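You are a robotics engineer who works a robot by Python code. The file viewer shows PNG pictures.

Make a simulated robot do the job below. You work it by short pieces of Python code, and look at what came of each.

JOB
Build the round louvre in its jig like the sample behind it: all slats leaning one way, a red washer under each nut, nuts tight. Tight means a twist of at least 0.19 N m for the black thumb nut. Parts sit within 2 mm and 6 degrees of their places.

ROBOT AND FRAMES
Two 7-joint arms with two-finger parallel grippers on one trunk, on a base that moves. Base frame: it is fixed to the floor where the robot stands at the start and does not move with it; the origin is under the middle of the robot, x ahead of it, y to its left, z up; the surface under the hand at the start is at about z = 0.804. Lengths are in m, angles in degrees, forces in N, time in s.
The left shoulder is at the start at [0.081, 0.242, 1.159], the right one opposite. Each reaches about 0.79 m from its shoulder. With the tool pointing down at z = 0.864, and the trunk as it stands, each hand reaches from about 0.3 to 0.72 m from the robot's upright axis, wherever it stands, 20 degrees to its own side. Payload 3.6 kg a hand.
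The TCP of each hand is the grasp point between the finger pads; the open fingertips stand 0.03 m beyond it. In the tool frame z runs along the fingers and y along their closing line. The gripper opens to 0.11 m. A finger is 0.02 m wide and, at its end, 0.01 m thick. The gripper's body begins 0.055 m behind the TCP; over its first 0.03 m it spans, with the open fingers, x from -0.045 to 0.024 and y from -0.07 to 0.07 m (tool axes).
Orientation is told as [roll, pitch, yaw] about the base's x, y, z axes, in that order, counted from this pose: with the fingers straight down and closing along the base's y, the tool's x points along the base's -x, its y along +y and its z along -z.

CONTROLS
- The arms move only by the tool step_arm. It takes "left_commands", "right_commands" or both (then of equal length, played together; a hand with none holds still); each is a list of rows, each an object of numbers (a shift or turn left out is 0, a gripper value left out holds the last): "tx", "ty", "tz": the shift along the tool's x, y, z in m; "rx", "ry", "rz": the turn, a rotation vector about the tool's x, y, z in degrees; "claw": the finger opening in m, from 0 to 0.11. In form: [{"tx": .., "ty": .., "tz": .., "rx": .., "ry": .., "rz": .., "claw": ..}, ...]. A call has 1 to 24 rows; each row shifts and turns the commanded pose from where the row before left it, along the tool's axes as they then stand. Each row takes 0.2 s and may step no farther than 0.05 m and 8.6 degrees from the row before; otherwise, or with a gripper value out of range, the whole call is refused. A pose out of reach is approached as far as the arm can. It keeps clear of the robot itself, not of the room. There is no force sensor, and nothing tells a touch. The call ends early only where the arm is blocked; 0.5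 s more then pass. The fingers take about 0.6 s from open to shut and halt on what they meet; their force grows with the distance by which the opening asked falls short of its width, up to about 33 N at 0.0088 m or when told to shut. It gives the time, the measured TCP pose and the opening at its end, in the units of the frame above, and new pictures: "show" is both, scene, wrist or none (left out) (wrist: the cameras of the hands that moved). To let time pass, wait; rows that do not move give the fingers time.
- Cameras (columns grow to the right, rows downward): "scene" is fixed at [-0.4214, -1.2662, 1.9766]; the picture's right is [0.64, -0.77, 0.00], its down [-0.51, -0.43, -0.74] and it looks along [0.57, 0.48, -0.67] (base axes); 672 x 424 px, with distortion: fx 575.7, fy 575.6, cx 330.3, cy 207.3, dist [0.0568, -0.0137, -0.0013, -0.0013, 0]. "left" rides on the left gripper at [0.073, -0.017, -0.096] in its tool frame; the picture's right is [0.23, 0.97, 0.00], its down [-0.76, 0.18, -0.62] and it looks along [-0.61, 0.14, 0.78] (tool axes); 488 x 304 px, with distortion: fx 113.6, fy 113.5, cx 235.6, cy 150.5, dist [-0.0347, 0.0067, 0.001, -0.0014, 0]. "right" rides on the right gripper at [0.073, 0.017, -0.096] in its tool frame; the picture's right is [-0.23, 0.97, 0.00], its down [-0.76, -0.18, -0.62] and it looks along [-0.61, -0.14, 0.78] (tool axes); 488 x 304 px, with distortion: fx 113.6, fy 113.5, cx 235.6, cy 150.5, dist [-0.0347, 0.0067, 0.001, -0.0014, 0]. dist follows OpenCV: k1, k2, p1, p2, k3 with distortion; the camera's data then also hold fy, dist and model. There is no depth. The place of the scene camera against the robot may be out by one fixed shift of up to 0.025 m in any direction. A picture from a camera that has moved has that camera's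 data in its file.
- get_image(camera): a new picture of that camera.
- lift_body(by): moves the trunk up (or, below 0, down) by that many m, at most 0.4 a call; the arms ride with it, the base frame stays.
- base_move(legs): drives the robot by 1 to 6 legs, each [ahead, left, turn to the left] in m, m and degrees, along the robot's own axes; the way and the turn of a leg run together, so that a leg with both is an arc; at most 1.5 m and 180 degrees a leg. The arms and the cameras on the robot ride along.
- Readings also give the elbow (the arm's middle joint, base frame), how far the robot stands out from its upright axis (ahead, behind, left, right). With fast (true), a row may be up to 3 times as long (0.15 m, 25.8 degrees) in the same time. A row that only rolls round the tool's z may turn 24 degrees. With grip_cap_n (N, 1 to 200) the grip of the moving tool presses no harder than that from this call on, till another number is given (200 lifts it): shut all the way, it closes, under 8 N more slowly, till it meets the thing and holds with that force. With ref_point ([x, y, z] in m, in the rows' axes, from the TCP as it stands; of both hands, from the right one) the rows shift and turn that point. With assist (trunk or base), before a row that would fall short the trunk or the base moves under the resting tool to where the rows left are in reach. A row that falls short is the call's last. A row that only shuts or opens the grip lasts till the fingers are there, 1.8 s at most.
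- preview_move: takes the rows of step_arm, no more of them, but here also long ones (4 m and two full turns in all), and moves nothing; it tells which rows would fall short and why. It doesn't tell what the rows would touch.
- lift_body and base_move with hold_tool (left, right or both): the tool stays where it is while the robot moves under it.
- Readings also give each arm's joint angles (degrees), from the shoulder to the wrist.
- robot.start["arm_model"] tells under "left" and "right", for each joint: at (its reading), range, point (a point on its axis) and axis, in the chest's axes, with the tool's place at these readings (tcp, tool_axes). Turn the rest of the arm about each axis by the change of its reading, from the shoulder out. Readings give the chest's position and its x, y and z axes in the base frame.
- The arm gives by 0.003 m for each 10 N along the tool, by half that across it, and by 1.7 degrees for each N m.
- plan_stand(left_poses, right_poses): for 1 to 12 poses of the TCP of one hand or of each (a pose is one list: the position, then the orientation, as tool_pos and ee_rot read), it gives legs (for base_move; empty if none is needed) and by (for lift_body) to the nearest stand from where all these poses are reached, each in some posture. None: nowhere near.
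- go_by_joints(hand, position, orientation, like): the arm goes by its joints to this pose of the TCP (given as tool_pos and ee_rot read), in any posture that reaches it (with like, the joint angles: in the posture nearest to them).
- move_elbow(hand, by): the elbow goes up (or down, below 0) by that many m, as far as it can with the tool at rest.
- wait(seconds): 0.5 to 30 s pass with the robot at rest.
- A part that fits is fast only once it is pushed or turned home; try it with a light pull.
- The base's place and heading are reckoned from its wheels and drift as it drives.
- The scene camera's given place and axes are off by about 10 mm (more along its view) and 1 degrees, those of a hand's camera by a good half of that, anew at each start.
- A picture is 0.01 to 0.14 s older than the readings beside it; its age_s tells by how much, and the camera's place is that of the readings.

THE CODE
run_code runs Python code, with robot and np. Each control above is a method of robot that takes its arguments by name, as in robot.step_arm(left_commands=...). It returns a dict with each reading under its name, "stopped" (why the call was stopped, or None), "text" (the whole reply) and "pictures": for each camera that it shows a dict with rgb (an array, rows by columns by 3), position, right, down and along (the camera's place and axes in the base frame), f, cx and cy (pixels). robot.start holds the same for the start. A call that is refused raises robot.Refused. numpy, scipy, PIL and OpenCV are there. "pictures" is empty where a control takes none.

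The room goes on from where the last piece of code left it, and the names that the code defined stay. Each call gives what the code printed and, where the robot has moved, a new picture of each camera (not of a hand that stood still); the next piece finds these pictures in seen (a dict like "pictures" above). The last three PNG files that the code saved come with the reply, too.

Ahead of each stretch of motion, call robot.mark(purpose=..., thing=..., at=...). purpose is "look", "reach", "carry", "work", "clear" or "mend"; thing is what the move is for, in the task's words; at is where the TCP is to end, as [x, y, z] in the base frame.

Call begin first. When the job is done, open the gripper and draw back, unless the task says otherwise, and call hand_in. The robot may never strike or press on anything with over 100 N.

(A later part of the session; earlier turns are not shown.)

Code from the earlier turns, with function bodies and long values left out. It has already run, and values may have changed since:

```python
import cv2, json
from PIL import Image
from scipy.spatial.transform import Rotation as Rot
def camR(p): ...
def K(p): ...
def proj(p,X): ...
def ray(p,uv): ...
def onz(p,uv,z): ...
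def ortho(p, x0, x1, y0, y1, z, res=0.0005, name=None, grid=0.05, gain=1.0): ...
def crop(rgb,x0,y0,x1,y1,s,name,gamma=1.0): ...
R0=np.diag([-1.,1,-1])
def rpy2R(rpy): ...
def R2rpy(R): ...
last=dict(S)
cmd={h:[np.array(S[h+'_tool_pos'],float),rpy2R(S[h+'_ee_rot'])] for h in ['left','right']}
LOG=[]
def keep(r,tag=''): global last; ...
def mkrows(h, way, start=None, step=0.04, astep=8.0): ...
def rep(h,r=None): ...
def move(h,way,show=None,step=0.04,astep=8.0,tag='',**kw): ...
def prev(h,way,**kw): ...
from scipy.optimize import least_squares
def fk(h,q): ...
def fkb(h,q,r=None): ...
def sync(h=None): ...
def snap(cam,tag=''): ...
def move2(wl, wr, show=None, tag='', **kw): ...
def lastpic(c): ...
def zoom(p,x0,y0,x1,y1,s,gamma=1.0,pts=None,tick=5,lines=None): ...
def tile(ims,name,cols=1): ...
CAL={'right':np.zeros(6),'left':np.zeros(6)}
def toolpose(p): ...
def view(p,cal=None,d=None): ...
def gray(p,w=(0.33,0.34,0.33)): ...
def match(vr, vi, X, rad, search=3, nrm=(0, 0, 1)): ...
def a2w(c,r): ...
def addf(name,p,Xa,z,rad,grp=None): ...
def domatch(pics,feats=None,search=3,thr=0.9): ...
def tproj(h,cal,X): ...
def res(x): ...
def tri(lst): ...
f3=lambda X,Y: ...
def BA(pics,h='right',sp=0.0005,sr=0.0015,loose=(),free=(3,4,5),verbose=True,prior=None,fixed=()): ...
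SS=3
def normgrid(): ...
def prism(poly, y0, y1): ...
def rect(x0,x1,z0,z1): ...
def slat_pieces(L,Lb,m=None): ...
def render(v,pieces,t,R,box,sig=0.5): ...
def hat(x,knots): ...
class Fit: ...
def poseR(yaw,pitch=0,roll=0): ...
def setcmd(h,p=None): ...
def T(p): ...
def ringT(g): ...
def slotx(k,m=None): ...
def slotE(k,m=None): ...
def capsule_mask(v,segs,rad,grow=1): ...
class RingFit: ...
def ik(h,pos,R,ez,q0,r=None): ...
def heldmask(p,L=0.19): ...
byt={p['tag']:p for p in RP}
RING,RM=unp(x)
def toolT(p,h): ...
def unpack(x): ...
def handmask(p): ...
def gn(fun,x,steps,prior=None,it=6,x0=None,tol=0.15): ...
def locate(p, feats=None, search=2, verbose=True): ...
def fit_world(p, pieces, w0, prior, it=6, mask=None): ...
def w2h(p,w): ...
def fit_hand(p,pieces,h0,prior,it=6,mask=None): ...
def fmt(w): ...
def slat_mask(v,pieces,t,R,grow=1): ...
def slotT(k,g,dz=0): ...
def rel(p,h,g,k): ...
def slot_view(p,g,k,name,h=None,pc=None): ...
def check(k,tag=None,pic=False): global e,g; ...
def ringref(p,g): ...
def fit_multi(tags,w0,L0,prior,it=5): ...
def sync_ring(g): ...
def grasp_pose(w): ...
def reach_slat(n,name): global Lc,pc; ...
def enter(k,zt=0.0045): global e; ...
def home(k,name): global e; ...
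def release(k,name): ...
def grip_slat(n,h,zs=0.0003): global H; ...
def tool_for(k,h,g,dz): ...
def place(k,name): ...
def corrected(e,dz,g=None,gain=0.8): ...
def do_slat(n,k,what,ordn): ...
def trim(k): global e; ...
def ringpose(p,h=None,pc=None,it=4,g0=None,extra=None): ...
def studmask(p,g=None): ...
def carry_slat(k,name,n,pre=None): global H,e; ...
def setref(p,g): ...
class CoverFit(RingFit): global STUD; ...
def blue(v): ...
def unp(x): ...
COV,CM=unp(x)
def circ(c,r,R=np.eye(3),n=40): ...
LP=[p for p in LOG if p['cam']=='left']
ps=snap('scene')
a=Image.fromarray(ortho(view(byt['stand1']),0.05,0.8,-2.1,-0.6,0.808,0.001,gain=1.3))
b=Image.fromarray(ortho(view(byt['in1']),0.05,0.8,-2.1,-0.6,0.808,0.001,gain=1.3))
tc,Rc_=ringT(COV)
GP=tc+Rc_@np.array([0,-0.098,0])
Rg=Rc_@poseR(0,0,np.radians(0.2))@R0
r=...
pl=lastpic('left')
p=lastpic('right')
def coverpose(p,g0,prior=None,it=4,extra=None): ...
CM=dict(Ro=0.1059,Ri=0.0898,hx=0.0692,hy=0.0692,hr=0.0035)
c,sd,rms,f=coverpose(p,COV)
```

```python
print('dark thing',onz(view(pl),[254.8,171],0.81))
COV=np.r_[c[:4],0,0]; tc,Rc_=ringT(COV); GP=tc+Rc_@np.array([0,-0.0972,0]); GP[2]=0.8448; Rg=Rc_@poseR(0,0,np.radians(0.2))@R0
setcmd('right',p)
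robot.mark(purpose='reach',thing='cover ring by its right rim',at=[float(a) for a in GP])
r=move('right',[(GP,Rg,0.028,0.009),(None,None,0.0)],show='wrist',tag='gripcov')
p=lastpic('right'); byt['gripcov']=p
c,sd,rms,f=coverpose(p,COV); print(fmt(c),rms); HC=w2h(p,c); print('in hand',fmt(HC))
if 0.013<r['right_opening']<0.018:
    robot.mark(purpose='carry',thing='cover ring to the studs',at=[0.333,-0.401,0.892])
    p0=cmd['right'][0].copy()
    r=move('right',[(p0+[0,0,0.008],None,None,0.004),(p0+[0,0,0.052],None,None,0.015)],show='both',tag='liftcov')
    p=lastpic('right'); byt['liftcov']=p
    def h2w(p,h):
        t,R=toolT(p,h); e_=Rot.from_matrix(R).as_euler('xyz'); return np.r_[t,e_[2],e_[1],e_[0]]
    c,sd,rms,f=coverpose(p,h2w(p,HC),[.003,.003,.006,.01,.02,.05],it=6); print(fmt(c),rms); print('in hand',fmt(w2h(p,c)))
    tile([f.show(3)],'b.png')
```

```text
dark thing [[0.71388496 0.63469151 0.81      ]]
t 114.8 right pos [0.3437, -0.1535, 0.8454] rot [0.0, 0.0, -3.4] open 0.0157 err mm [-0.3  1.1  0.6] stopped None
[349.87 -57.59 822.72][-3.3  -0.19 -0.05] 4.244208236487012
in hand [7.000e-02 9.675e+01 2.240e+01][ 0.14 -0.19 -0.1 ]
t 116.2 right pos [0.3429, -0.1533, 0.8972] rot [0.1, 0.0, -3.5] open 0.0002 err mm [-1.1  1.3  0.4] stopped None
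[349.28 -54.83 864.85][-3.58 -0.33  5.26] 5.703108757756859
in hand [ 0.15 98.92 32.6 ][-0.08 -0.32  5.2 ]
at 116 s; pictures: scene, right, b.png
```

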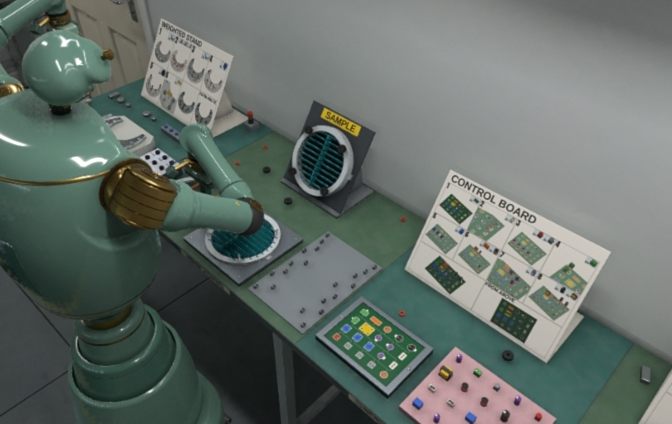

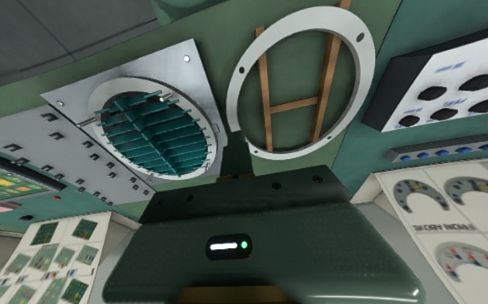

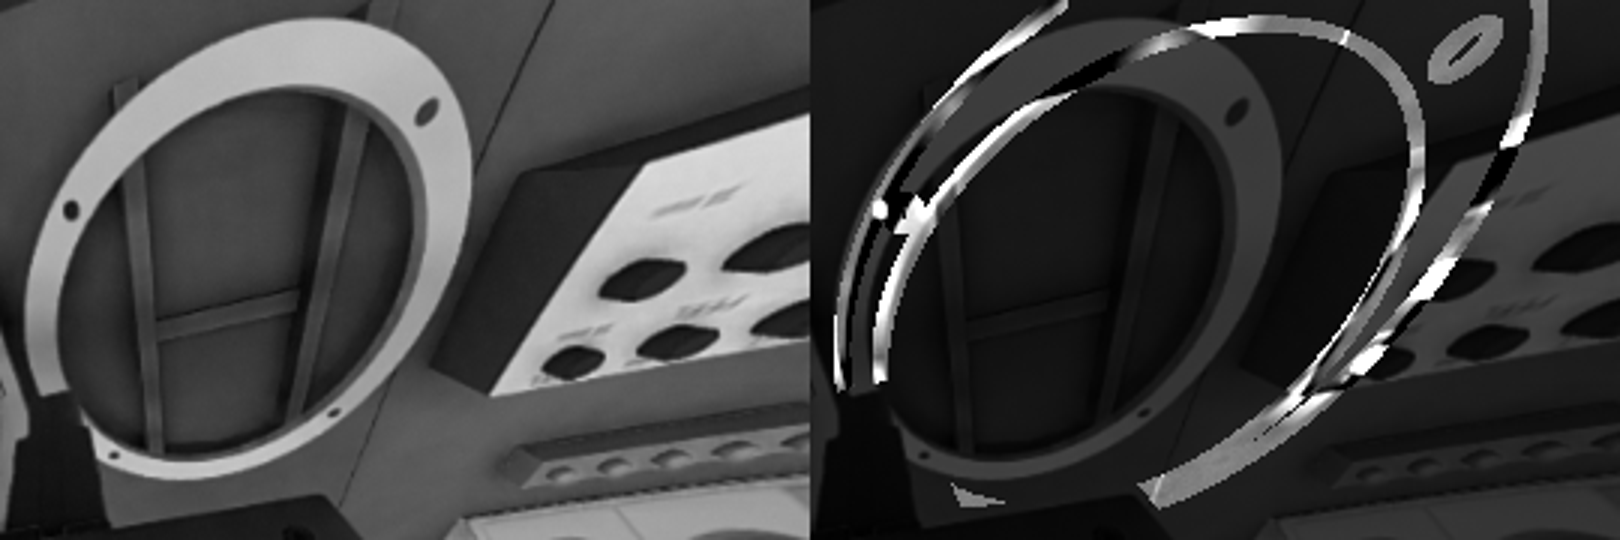

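```python
p=byt['liftcov']; g,sd,rms,f=ringpose(p,it=4); print('ring',fmt(g)); 
c,sd,rms,f=coverpose(p,COV,[.005,.005,.003,.03,.01,.01],it=6); print(fmt(c),rms)
c,sd,rms,f=coverpose(p,c,[.005,.005,.003,.03,.01,.01],it=6); print(fmt(c),rms)
pg=byt['gripcov']; v=view(pg); t,R=v['T']; o=pg['open']/2
tips=[proj(v,t+np.array([[0.0088,sy*o,0.03],[0.0088,sy*(o+0.01),0.03]])@R.T) for sy in (-1,1)]
tile([zoom(pg,205,105,275,160,14,0.55,lines=tips),zoom(p,205,105,275,160,14,0.55)],'a.png')
tile([f.show(3)],'b.png')
# white box next to the cover
tile([zoom(p,370,20,488,175,7,0.6),zoom(byt['overcov'],370,20,488,175,7,0.6)],'c.png',2)
```

```text
ring [ 339.31 -303.47  825.14][-3.45 -0.2  -0.25]
[350.38 -61.85 822.03][-3.53 -0.08  0.2 ] 3.8135580668538163
[350.39 -61.85 821.96][-3.52 -0.1   0.24] 3.788416720112795
at 116 s; pictures: a.png, b.png, c.png
```

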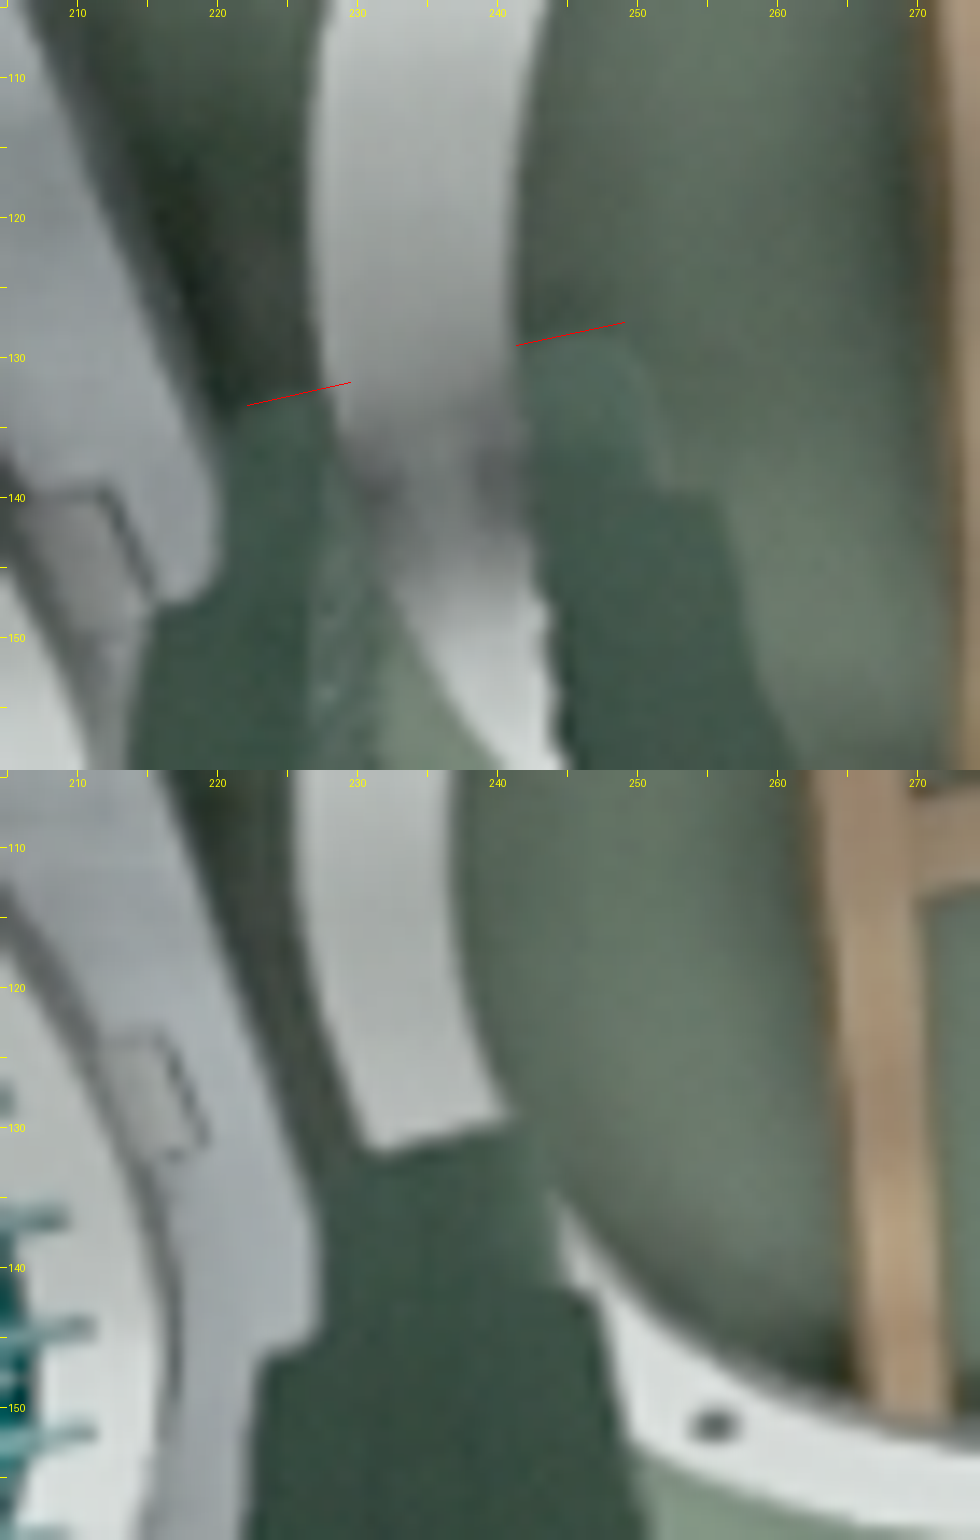

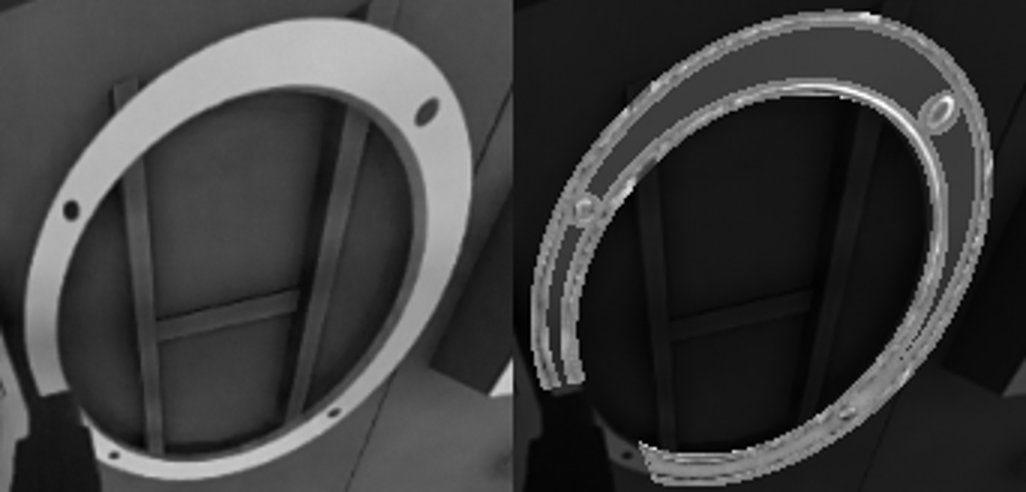

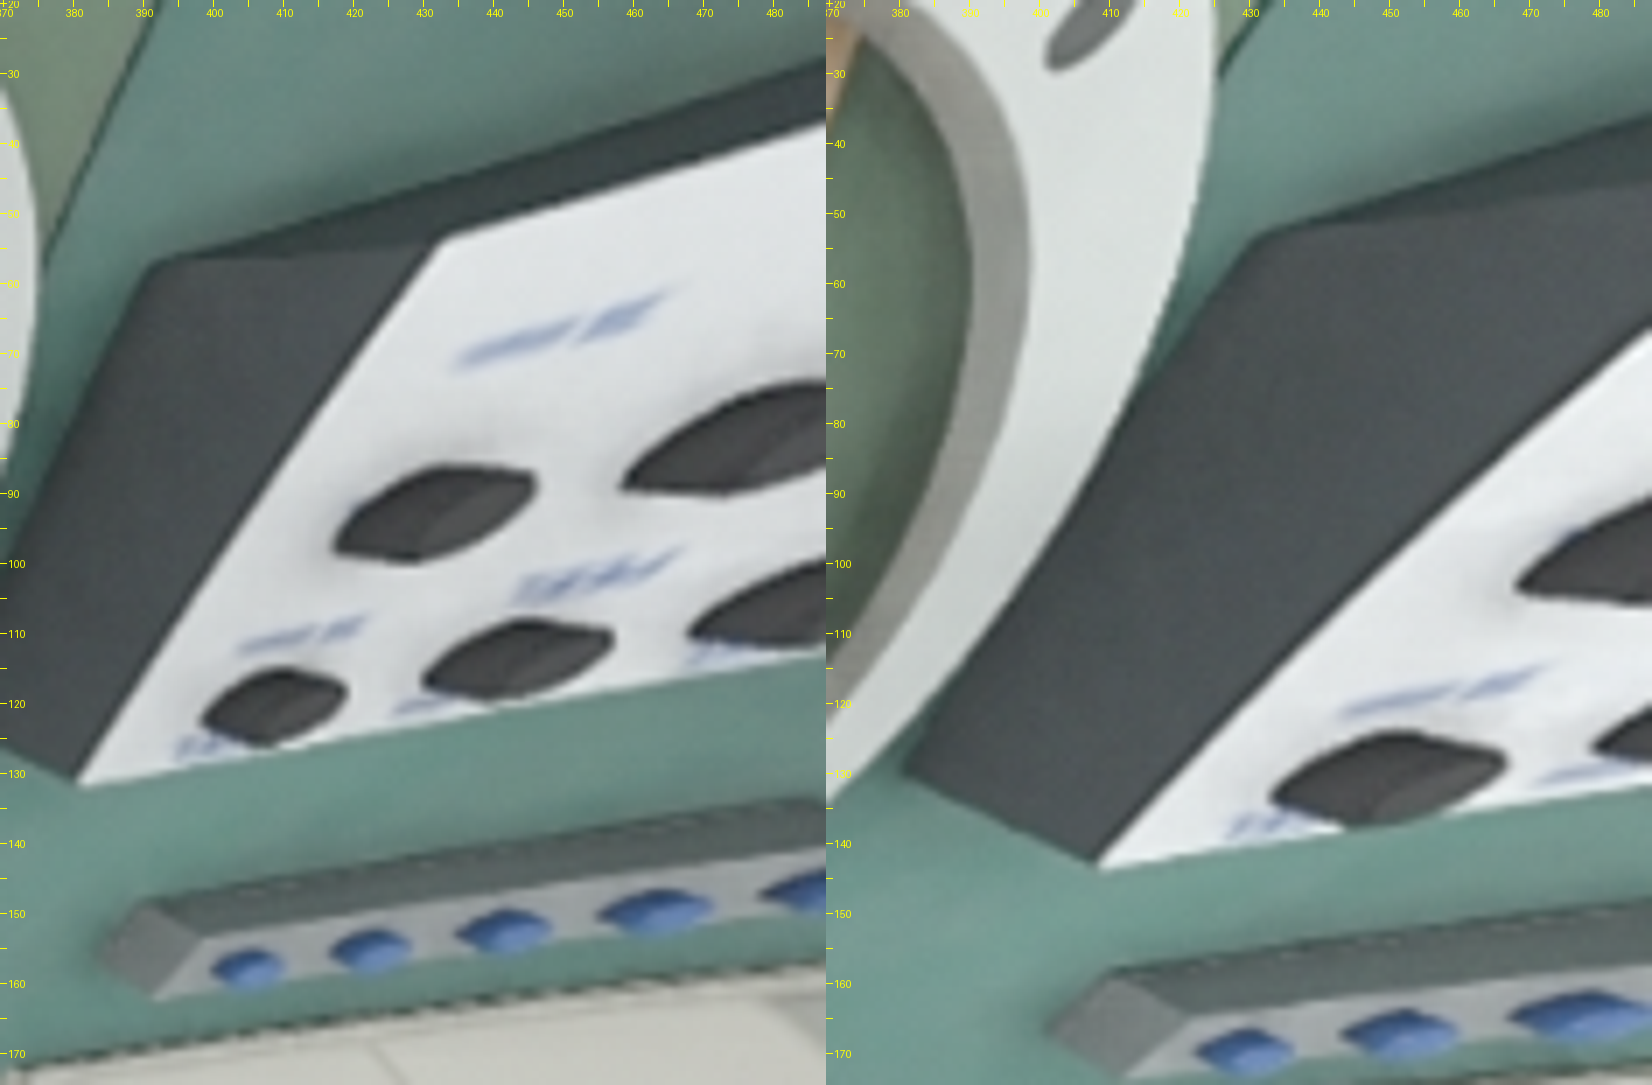

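```python
COV=np.r_[c[:4],0,0]; COV[2]=0.8223
v1=view(byt['liftcov']); v2=view(byt['overcov'])
print('near bottom',tri([(v1,(390.7,57)),(v2,(431,53.5))]))
print('far top',tri([(v1,(380.7,131.5)),(v2,(408,143.3))]))
print('near top',onz(v1,[432.5,53.7],0.84),onz(v1,[432.5,53.7],0.845),'near bot',onz(v1,[390.7,57],0.802),'far bot',onz(v2,[380.5,129.5],0.802))
# left camera: calibrate on the cover (as it lay then) in the waiting pictures
COV0=np.r_[0.3498,-0.0575,0.8225,np.radians(-3.4),0,0]
pw=[p for p in LOG if p['tag']=='lwait'][-1]
def calib_left(items,it=5):
    x=CAL['left'].copy()
    for k in range(3):
        CAL['left']=x; F=[]
        for p,kind,g_ in items:
            v=view(p); m=handmask(p)
            if kind=='cov': F.append((p,CoverFit(blue(v),g_,CM,m),g_,CM))
        def fun(x,u):
            out=[]
            for p,f,g_,m_ in F:
                v=view(p,x); f.v=dict(f.v,position=v['position'],right=v['right'],down=v['down'],along=v['along'])
                x0,y0,x1,y1=f.box; N=normgrid()[y0*SS:y1*SS,x0*SS:x1*SS]; f.D=np.concatenate([N,np.ones_like(N[...,:1])],-1)@camR(v).astype(np.float32)
                out.append(f.res(g_,m_,u))
            return np.concatenate(out)
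        x,sd,rms=gn(fun,x,[3e-4]*3+[0.001]*3,[.005]*3+[.012]*3,it=it,x0=np.zeros(6)); print(fmt(x),fmt(sd),rms)
    CAL['left']=x; return F
lp=[p for p in LOG if p['cam']=='left']; print([p['tag'] for p in lp])
F=calib_left([(lp[1],'cov',COV0),(pw,'cov',COV0),([p for p in lp if p['tag']=='overcov'][0],'cov',COV0)])
tile([f.show(4) for _,f,_,_ in F],'a.png')
```

```text
near bottom (array([0.32237726, 0.07418183, 0.80504164]), [array([-0.26,  0.4 ]), array([ 0.48, -0.54])])
far top (array([0.42100263, 0.07166911, 0.84102634]), [array([-0.17,  0.14]), array([ 0.24, -0.16])])
near top [[0.32274832 0.07787579 0.84      ]] [[0.32095531 0.07117143 0.845     ]] near bot [[0.32285558 0.07756171 0.802     ]] far bot [[0.42093357 0.07294126 0.802     ]]
['start', 'stand1', 'in1', 'lwait', 'overcov']
[3.78 0.32 2.78][ 0.18 -0.22 -0.25] [0.66 0.23 0.18][0.02 0.08 0.02] 5.739984300129327
[5.4  1.3  4.27][ 0.32 -0.32 -0.33] [0.61 0.23 0.18][0.02 0.08 0.02] 5.686766927938136
[7.63 2.19 5.37][ 0.39 -0.55 -0.35] [0.59 0.23 0.18][0.03 0.08 0.02] 5.648281679150025
at 116 s; pictures: a.png
```

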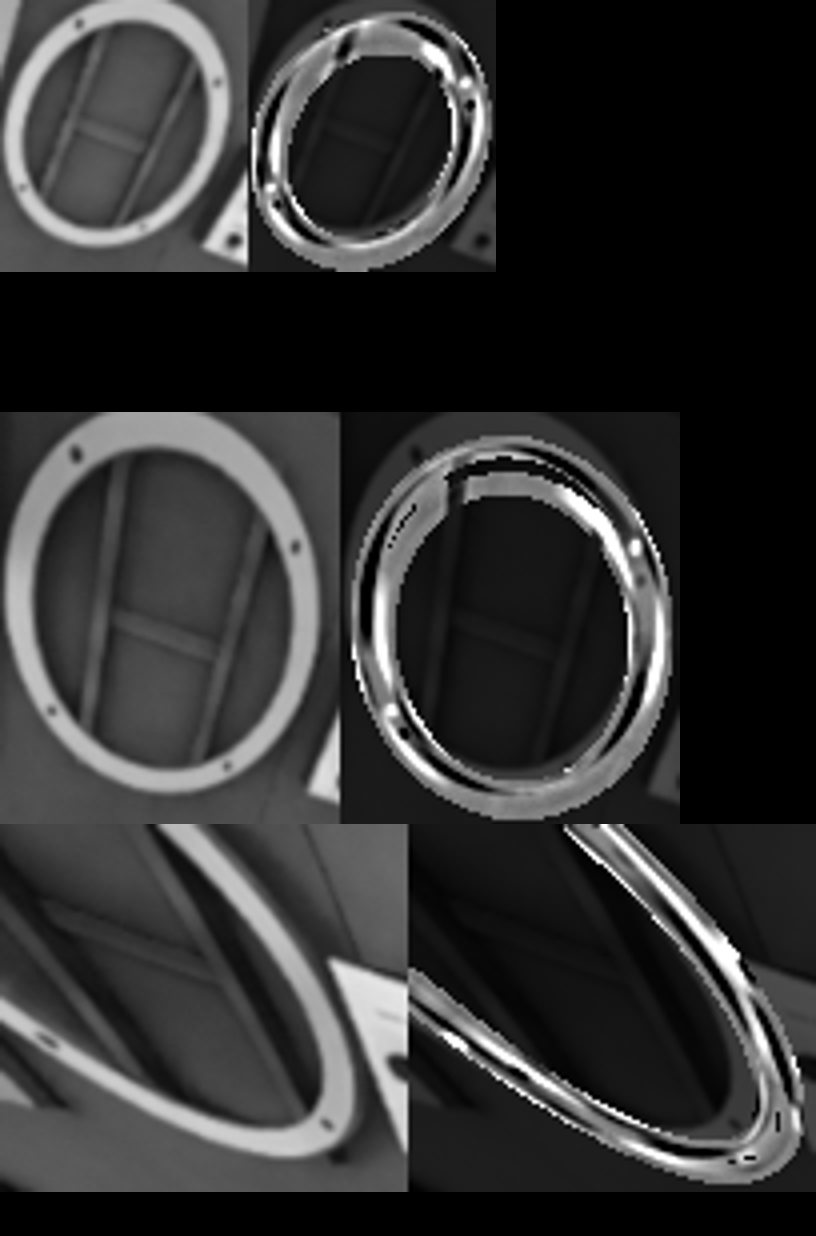

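```python
t,R=ringT(COV0); HO={(sx,sy):t+R@np.array([sx*0.0692,sy*0.0692,0]) for sx in (1,-1) for sy in (1,-1)}
picks=[[((-1,-1),80,23),((-1,1),217,82),((1,-1),23,187),((1,1),143,227)],[((-1,-1),76,41),((-1,1),295,135),((1,-1),52,299),((1,1),227,354)],[((1,-1),49,216),((1,1),327,300)]]
def res(x):
    out=[]
    for (p,f,_,_),pk in zip(F,picks):
        for k,a,b in pk: out+=list((proj(view(p,x),HO[k])-(np.array(f.box[:2])+np.array([a,b])/4-0.5))/0.3)
    return np.r_[out,x[:3]/0.005,x[3:]/0.012]
o=least_squares(res,np.zeros(6),x_scale=0.001); print(fmt(o.x),np.round(o.fun[:-6]*0.3,1))
CAL['left']=o.x.copy()
F=calib_left([(p,'cov',COV0) for p,_,_,_ in F])
tile([f.show(4) for _,f,_,_ in F],'a.png')
v=view(pw); t,R=v['T']
X=np.array([[sx*0.0088,sy*0.0562,0.03] for sy in (-1,1) for sx in (-1,1)])
tile([zoom(pw,160,95,300,160,10,0.55,proj(v,t+X@R.T))],'b.png')
```

```text
[-8.08  4.76  3.22][-0.6  -0.44 -0.08] [-0.1  0.1  0.3 -0.2  0.2  0.   0.1 -0.  -0.3  0.5 -0.1 -0.1  0.2 -0.
  0.1 -0.1 -0.2 -0.   0.3 -0.2]
[-12.58   5.22   3.19][-0.52  0.19  0.  ] [0.22 0.08 0.06][0.01 0.03 0.01] 4.320259147168195
[-13.07   5.17   3.13][-0.52  0.26  0.01] [0.22 0.08 0.06][0.01 0.03 0.01] 4.359538608967813
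[-13.18   5.15   3.11][-0.52  0.28  0.01] [0.22 0.08 0.06][0.01 0.03 0.01] 4.360966010522806
at 116 s; pictures: a.png, b.png
```

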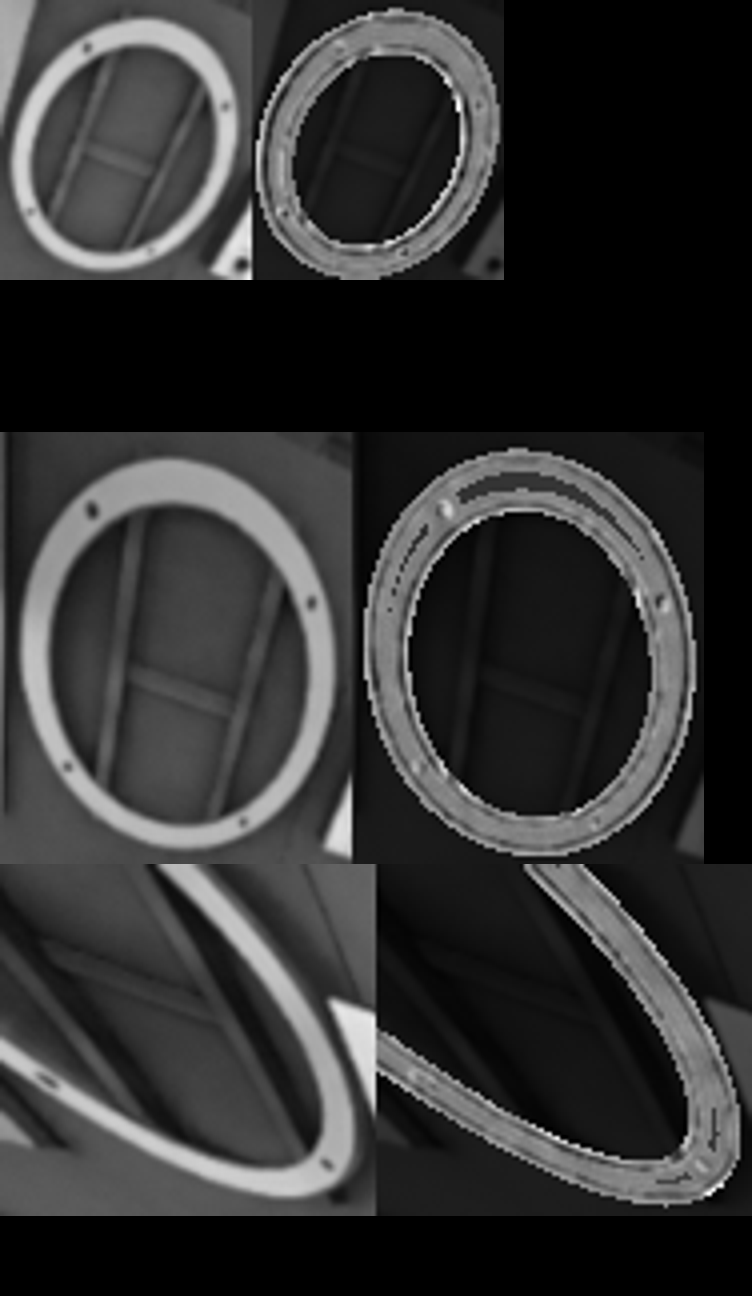

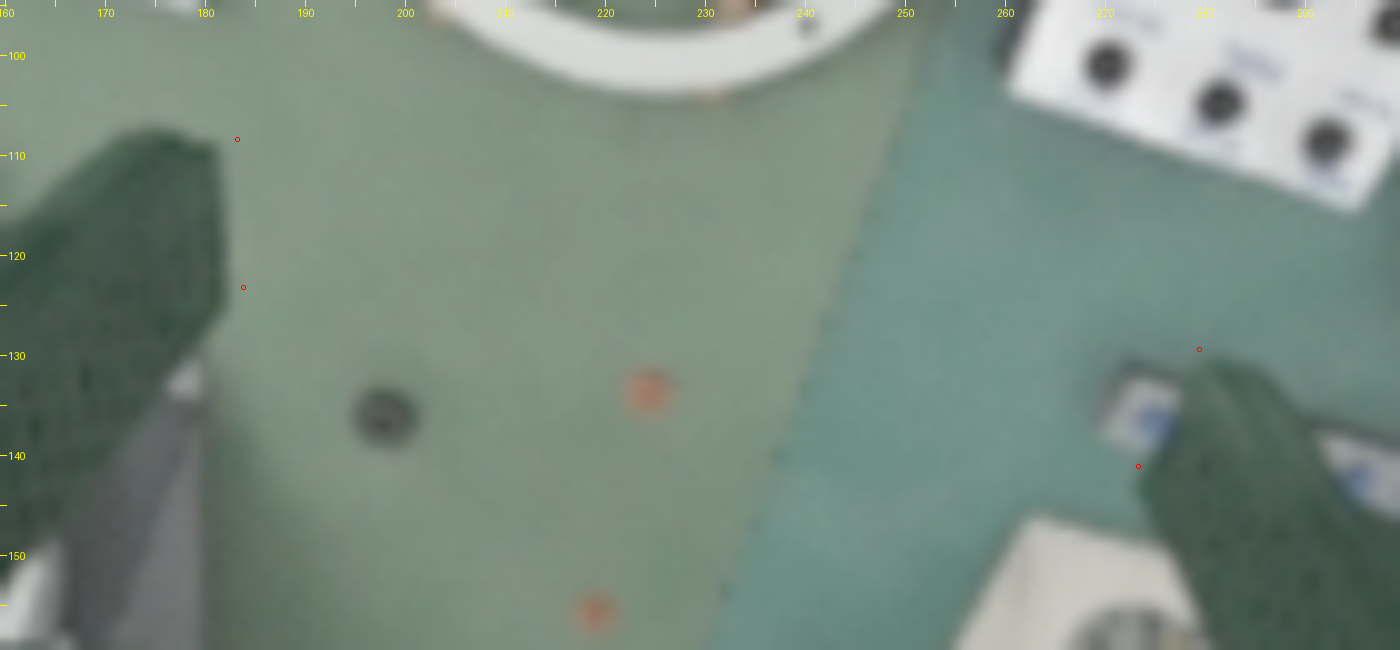

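```python
tc,Rc_=ringT(COV)
GR=tc+Rc_@np.array([0,-0.0972,0]); GL=tc+Rc_@np.array([0,0.0977,0]); GR[2]=GL[2]=0.8443
RgR=Rc_@poseR(0,0,np.radians(0.1))@R0; RgL=Rc_@R0
sync('left'); setcmd('right',byt['liftcov'])
prev('left',[(GL+[0,0.03,0.11],RgL),(GL,RgL),(GL+[0,0,0.05],RgL),(GL+[-0.011,-0.241,0.05],RgL),(GL+[-0.011,-0.241,0.012],RgL)])
robot.mark(purpose='mend',thing='cover ring, now by both rims with both hands',at=[float(a) for a in GR])
r=move2([(GL+[0,0.10,0.15],RgL,0.03,0.048),(GL+[0,0.015,0.09],RgL,None,0.04),(GL+[0,0,0.05],RgL,None,0.025),(GL+[0,0,0.022],RgL,None,0.014)],
        [(GR+[0,0,0.022],RgR,0.03,0.004)],show='both',tag='overcov2')
print(r['left_joint angles'],r['left_elbow'],r['right_joint angles'])
pl=lastpic('left'); p=lastpic('right'); byt['overcov2']=p
def othermask(p,r=None):
    # the other hand's fingers and body
    r=r or last; o='left' if p['cam']=='right' else 'right'; v=view(p); t=np.array(r[o+'_tool_pos']); R=rpy2R(r[o+'_ee_rot']); w=r[o+'_opening']/2
    m=np.zeros((304,488),np.uint8); Rc=camR(v)
    for (xa,xb,ya,za,zb) in ((-0.014,0.014,w+0.02,-0.055,0.033),(-0.048,0.03,0.075,-0.12,-0.05),(0.02,0.1,0.04,-0.13,-0.075)):
        X=t+np.array([[a,b,c] for a in (xa,xb) for b in (-ya,ya) for c in (za,zb)])@R.T; C=(X-v['position'])@Rc.T
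        ok=(C[:,2]>0.02)&(np.hypot(C[:,0],C[:,1])<3.2*C[:,2])
        if ok.sum()>=3: cv2.fillConvexPoly(m,cv2.convexHull(np.round(proj(v,X[ok])).astype(np.int32)),1)
    return m
c,sd,rms,f=coverpose(p,COV,extra=othermask(p)); print('right sees',fmt(c),rms,T(p))
cl,sd,rms,fl=coverpose(pl,COV,extra=othermask(pl),it=6); print('left sees',fmt(cl),rms,T(pl))
tile([f.show(3),fl.show(3)],'a.png')
v=view(pl); t,R=v['T']; X=np.array([[sx*0.0088,sy*(pl['open']/2+0.0012),0.03] for sy in (-1,1) for sx in (-1,1)])
tile([zoom(pl,190,100,280,160,12,0.55,proj(v,t+X@R.T))],'b.png')
```

```text
left hand would fall short: row 5, 6 (row 5: the arm would meet the other arm; short by 0.142 m and 0.0 degrees; the last pose is in reach with the trunk moved by -0.25 m; with assist the robot looks for a place from which the rows are in reach)
t 120.2 left pos [0.3565, 0.0356, 0.8664] rot [-0.1, 0.2, -3.5] open 0.0297 err mm [ 0.1 -0.1  0.1] stopped None
t 120.2 right pos [0.3442, -0.1594, 0.8666] rot [0.0, 0.0, -3.5] open 0.0298 err mm [-0.2 -0.5  0.3] stopped None
[93.0, 44.8, -119.4, 113.7, 94.1, -73.1, 90.3] [0.2608, 0.2678, 1.1987] [48.9, 6.7, -67.3, 96.0, 91.2, -132.3, 125.0]
right sees [350.69 -61.8  823.02][-3.44 -0.09 -0.  ] 4.2618149201072395 (array([ 0.3452, -0.1604,  0.867 ]), array([ 0.06,  0.02, -3.51]))
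left sees [349.64 -61.12 823.78][-3.86 -0.13  0.17] 3.7963841223829347 (array([0.357 , 0.0353, 0.8659]), array([-0.16,  0.14, -3.52]))
at 120 s; pictures: scene, right, left, a.png, b.png
```

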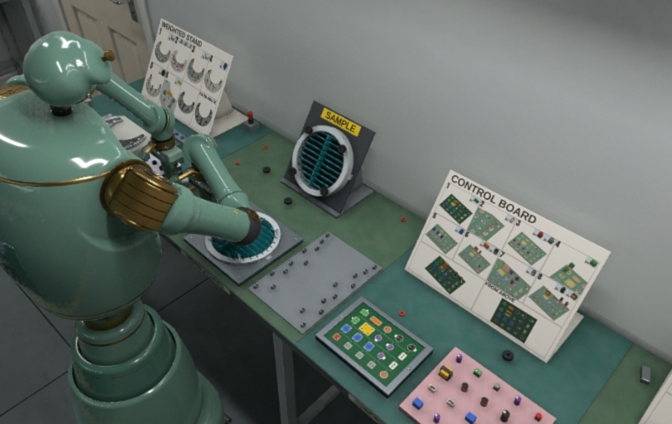

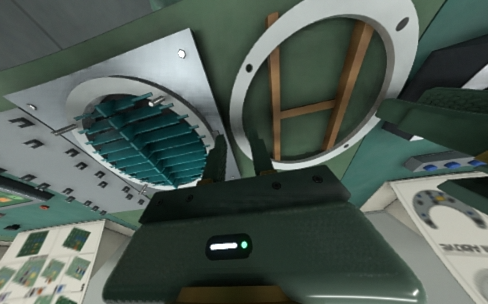

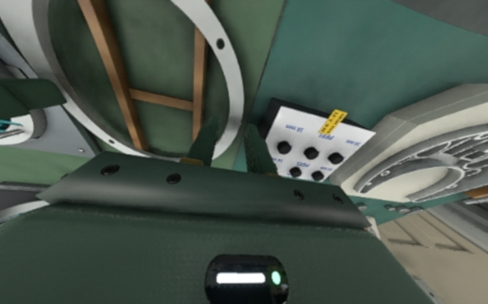

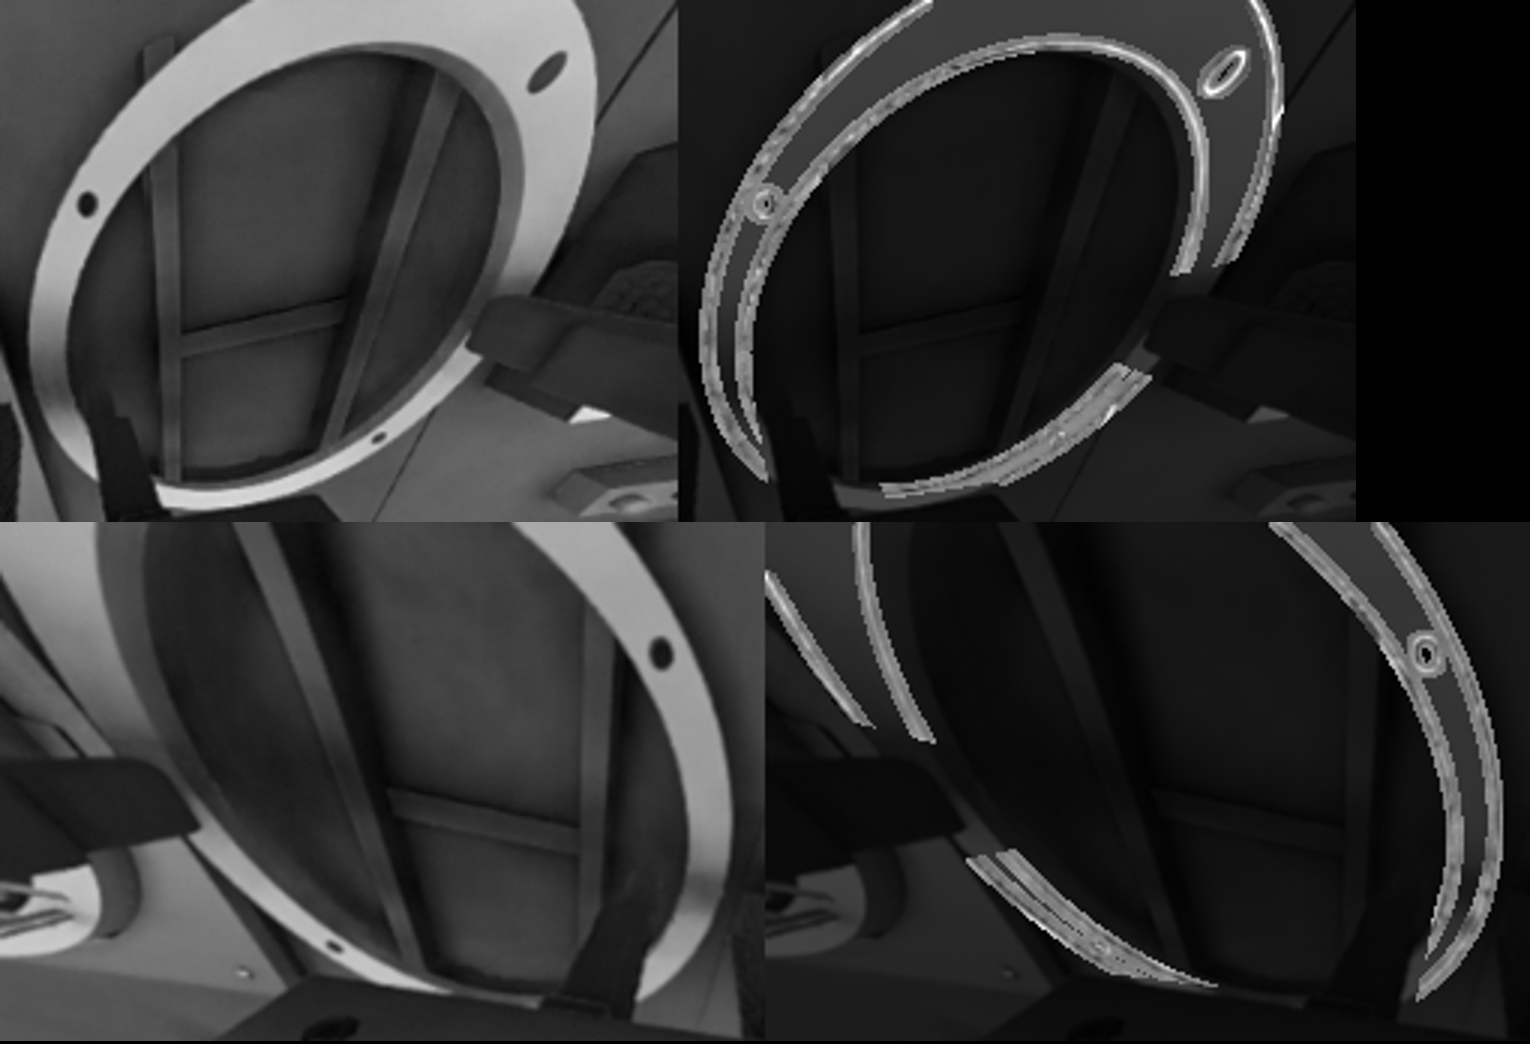

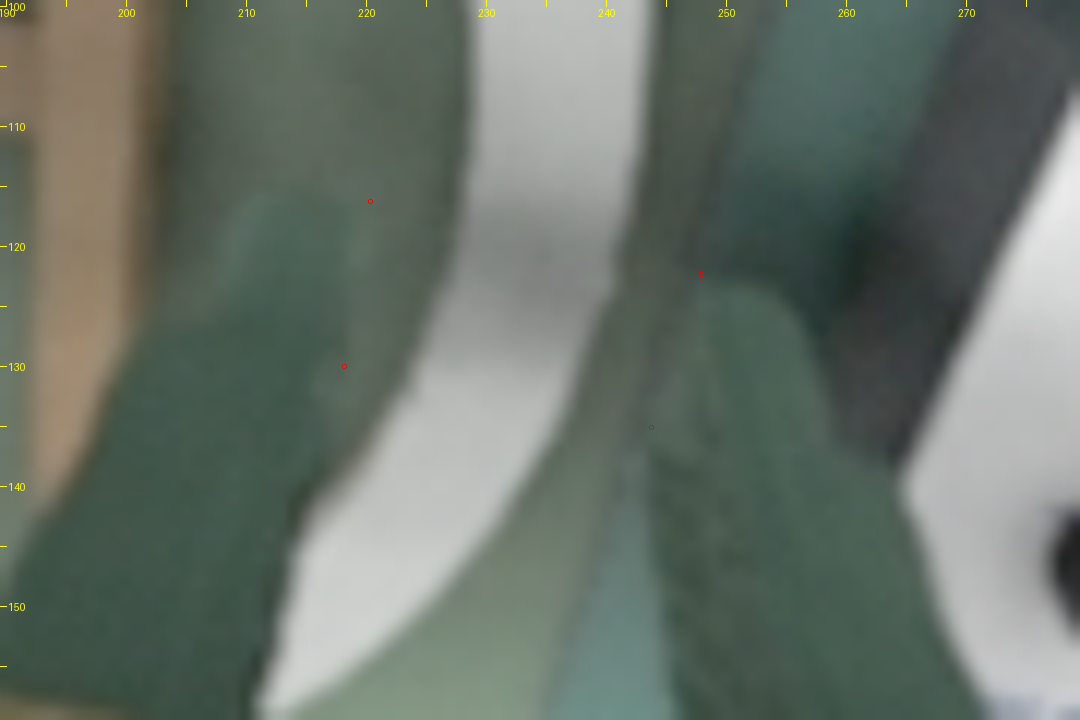

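```python
def rigid_rows(steps,start=None):
    # steps: list of (dt, dR or None, pivot or None, n rows, claw)
    st={h:[cmd[h][0].copy(),cmd[h][1].copy()] for h in cmd}; out={h:[] for h in cmd}
    for dt,dR,piv,n,cl in steps:
        for h in cmd:
            p_,R_=st[h]; M=np.eye(3) if dR is None else dR; pv=p_ if piv is None else piv
            q=pv+M@(p_-pv)+np.array(dt); d=max(np.linalg.norm(q-p_),1e-6)
            rows,end=mkrows(h,[(q,M@R_,cl,d/n*1.0001)],start=st[h]); rows+=[dict(tx=0.0)]*(n-len(rows)); out[h]+=rows; st[h]=end
    return out,st
def rigid(steps,tag='',show='both',**kw):
    out,st=rigid_rows(steps); assert len(out['left'])==len(out['right'])<=24
    r=keep(robot.step_arm(left_commands=out['left'],right_commands=out['right'],show=show,**kw),tag)
    cmd.update(st); rep('left'); rep('right')
    if r['stopped'] or 'short' in r['text']: print(r['text'])
    return r
out,_=rigid_rows([([0,0,-0.022],None,None,1,None),([0,0,0.046],None,None,1,None),([-0.011,-0.241,0],None,None,8,None),([0,0,-0.032],None,None,1,None)])
tx=robot.preview_move(left_commands=out['left'],right_commands=out['right'])['text']; print(tx)
if 'every row' in tx:
    r=move2([(GL,RgL,0.026,0.008),(None,None,0.0)],[(GR,RgR,0.026,0.008),(None,None,0.0)],show='both',tag='gripcov2')
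    p=lastpic('right'); byt['gripcov2']=p
    c,sd,rms,f=coverpose(p,COV,extra=othermask(p)); print(fmt(c),rms); HC=w2h(p,c); print('in hand',fmt(HC))
    pl=lastpic('left'); cl,sd,rms,fl=coverpose(pl,COV,extra=othermask(pl),it=6); print('left',fmt(w2h(pl,cl)))
    if 0.013<r['right_opening']<0.018 and 0.013<r['left_opening']<0.018:
        robot.mark(purpose='carry',thing='cover ring to the studs',at=[0.333,-0.401,0.89])
        r=rigid([([0,0,0.006],None,None,2,None),([0,0,0.039],None,None,4,None)],tag='liftcov2')
        p=lastpic('right'); byt['liftcov2']=p
        c,sd,rms,f=coverpose(p,h2w(p,HC),[.003,.003,.003,.01,.02,.02],it=6,extra=othermask(p)); print(fmt(c),rms); print('in hand',fmt(w2h(p,c)))
        tile([f.show(3)],'b.png')
```

```text
every row is in reach
t 121.7 left pos [0.3578, 0.0343, 0.8437] rot [0.0, -0.1, -3.6] open 0.0158 err mm [ 1.4 -1.4 -0.6] stopped None
t 121.7 right pos [0.3435, -0.1607, 0.8434] rot [0.2, 0.1, -3.3] open 0.0157 err mm [-0.9 -1.8 -0.9] stopped None
[349.11 -63.82 822.93][-3.37 -0.08  0.08] 4.407773891848821
in hand [ 0.77 96.62 21.12][-0.01 -0.22 -0.04]
left [  1.3  -98.05  19.63][ 0.03 -0.4   0.24]
t 123.4 left pos [0.3574, 0.0345, 0.889] rot [-0.2, 0.1, -3.8] open 0.0158 err mm [ 1.  -1.2 -0.3] stopped None
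t 123.4 right pos [0.3445, -0.1612, 0.8894] rot [-0.1, 0.2, -3.4] open 0.0157 err mm [ 0.1 -2.3  0.1] stopped None
[349.94 -64.73 868.18][-3.51 -0.1  -0.18] 4.221676350349566
in hand [ 0.78 96.65 21.07][-0.04 -0.26 -0.08]
at 123 s; pictures: scene, right, left, b.png
```

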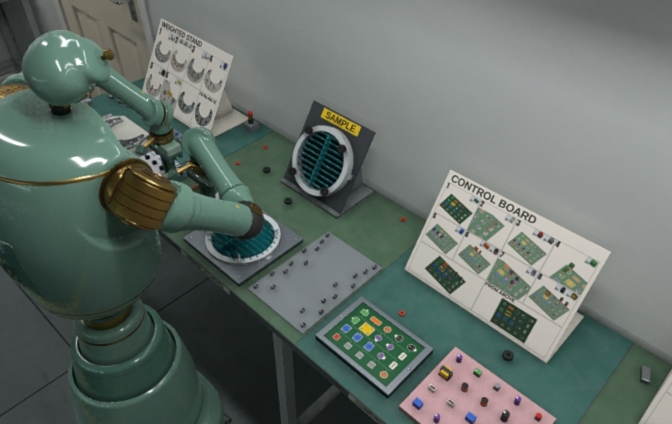

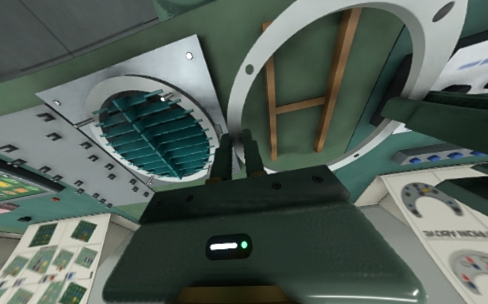

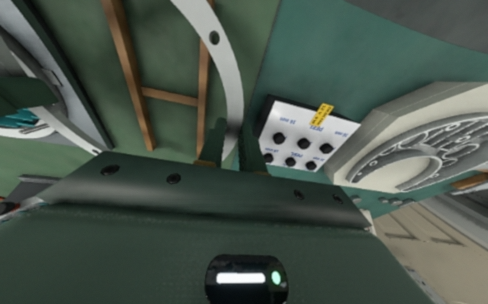

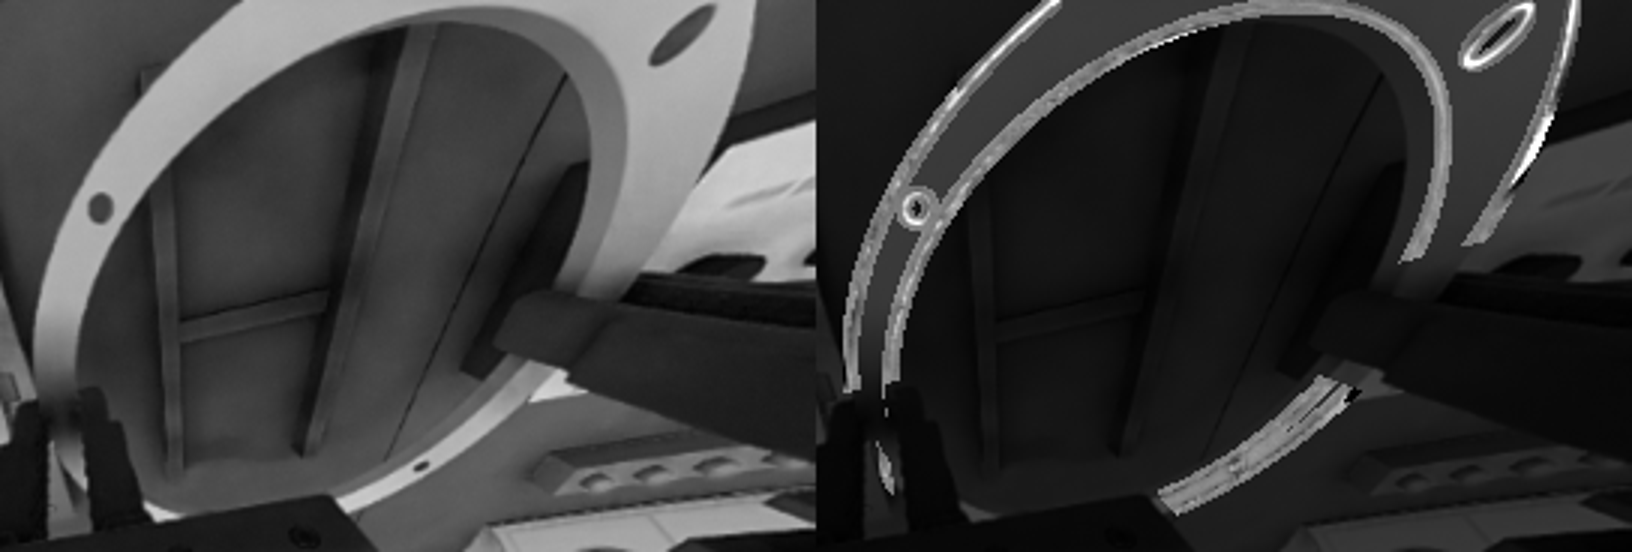

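```python
def covermask(v,g,th=0.0072,grow=1):
    N=normgrid()[SS//2::SS,SS//2::SS]; D=np.concatenate([N,np.ones_like(N[...,:1])],-1)@camR(v); t,R=ringT(g); cl=R.T@(v['position']-t); d=D@R; m=np.zeros((304,488),bool)
    for z in (0,-th/2,-th):
        P=cl[:2]+d[...,:2]*((z-cl[2])/np.minimum(d[...,2:],-1e-3)); r=np.hypot(P[...,0],P[...,1]); m|=(r>CM['Ri']-0.0003)&(r<CM['Ro']+0.0003)
    return cv2.dilate(m.astype(np.uint8),np.ones((2*grow+1,2*grow+1),np.uint8))
def relpose(c,g):
    t,R=ringT(g); tc,Rc=ringT(c); e_=Rot.from_matrix(R.T@Rc).as_euler('xyz'); return np.r_[R.T@(tc-t),e_[2],e_[1],e_[0]]
def covcheck(p=None,show=True):
    global HC,g,c
    p=p or lastpic('right'); om=othermask(p)
    c,sd,rms,f=coverpose(p,h2w(p,HC),[.001,.001,.001,.005,.005,.005],it=3,extra=om); print('  in hand',fmt(w2h(p,c)),round(rms,1))
    g,sd,rms,f2=ringpose(p,it=4,extra=om|covermask(view(p),c)); print('  ring',fmt(g),fmt(sd),round(rms,1)); e_=relpose(c,g); print('  cover rel',fmt(e_))
    if show: tile([f2.show(3)],'b.png')
    return e_
e=covcheck()
tr,Rr=ringT(RING); d=Rr@(-e[:3]); d[2]=0
r=rigid([(d*0.06,None,None,1,None),(d*0.88,None,None,9,None),(d*0.06+[0,0,-0.001],None,None,1,None),([0,0,-0.004],None,None,1,None)],tag='hovcov')
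e=covcheck()
tile([zoom(lastpic('right'),205,0,488,185,5,0.7)],'a.png')
```

```text
in hand [ 0.77 96.64 21.07][-0.05 -0.26 -0.08] 4.3
  ring [ 340.29 -304.42  825.49][-3.43 -0.12 -0.18] [0.02 0.07 0.08][0.02 0.04 0.04] 4.3
  cover rel [ -4.6  239.69  43.47][-0.09  0.02  0.  ]
t 126.1 left pos [0.3477, -0.2038, 0.8846] rot [0.1, 0.3, -3.8] open 0.0157 err mm [1.3 0.1 0.3] stopped None
t 126.1 right pos [0.3363, -0.3992, 0.8841] rot [0.4, -0.2, -3.3] open 0.0157 err mm [ 1.9 -0.8 -0.2] stopped None
  in hand [ 0.45 96.66 21.96][-0.14  0.22 -0.46] 4.4
  ring [ 339.04 -303.17  824.31][-3.56 -0.27 -0.07] [0.06 0.14 0.16][0.06 0.08 0.07] 4.7
  cover rel [ 2.35  0.39 38.24][0.1  0.29 0.01]
at 126 s; pictures: scene, right, left, b.png, a.png
```

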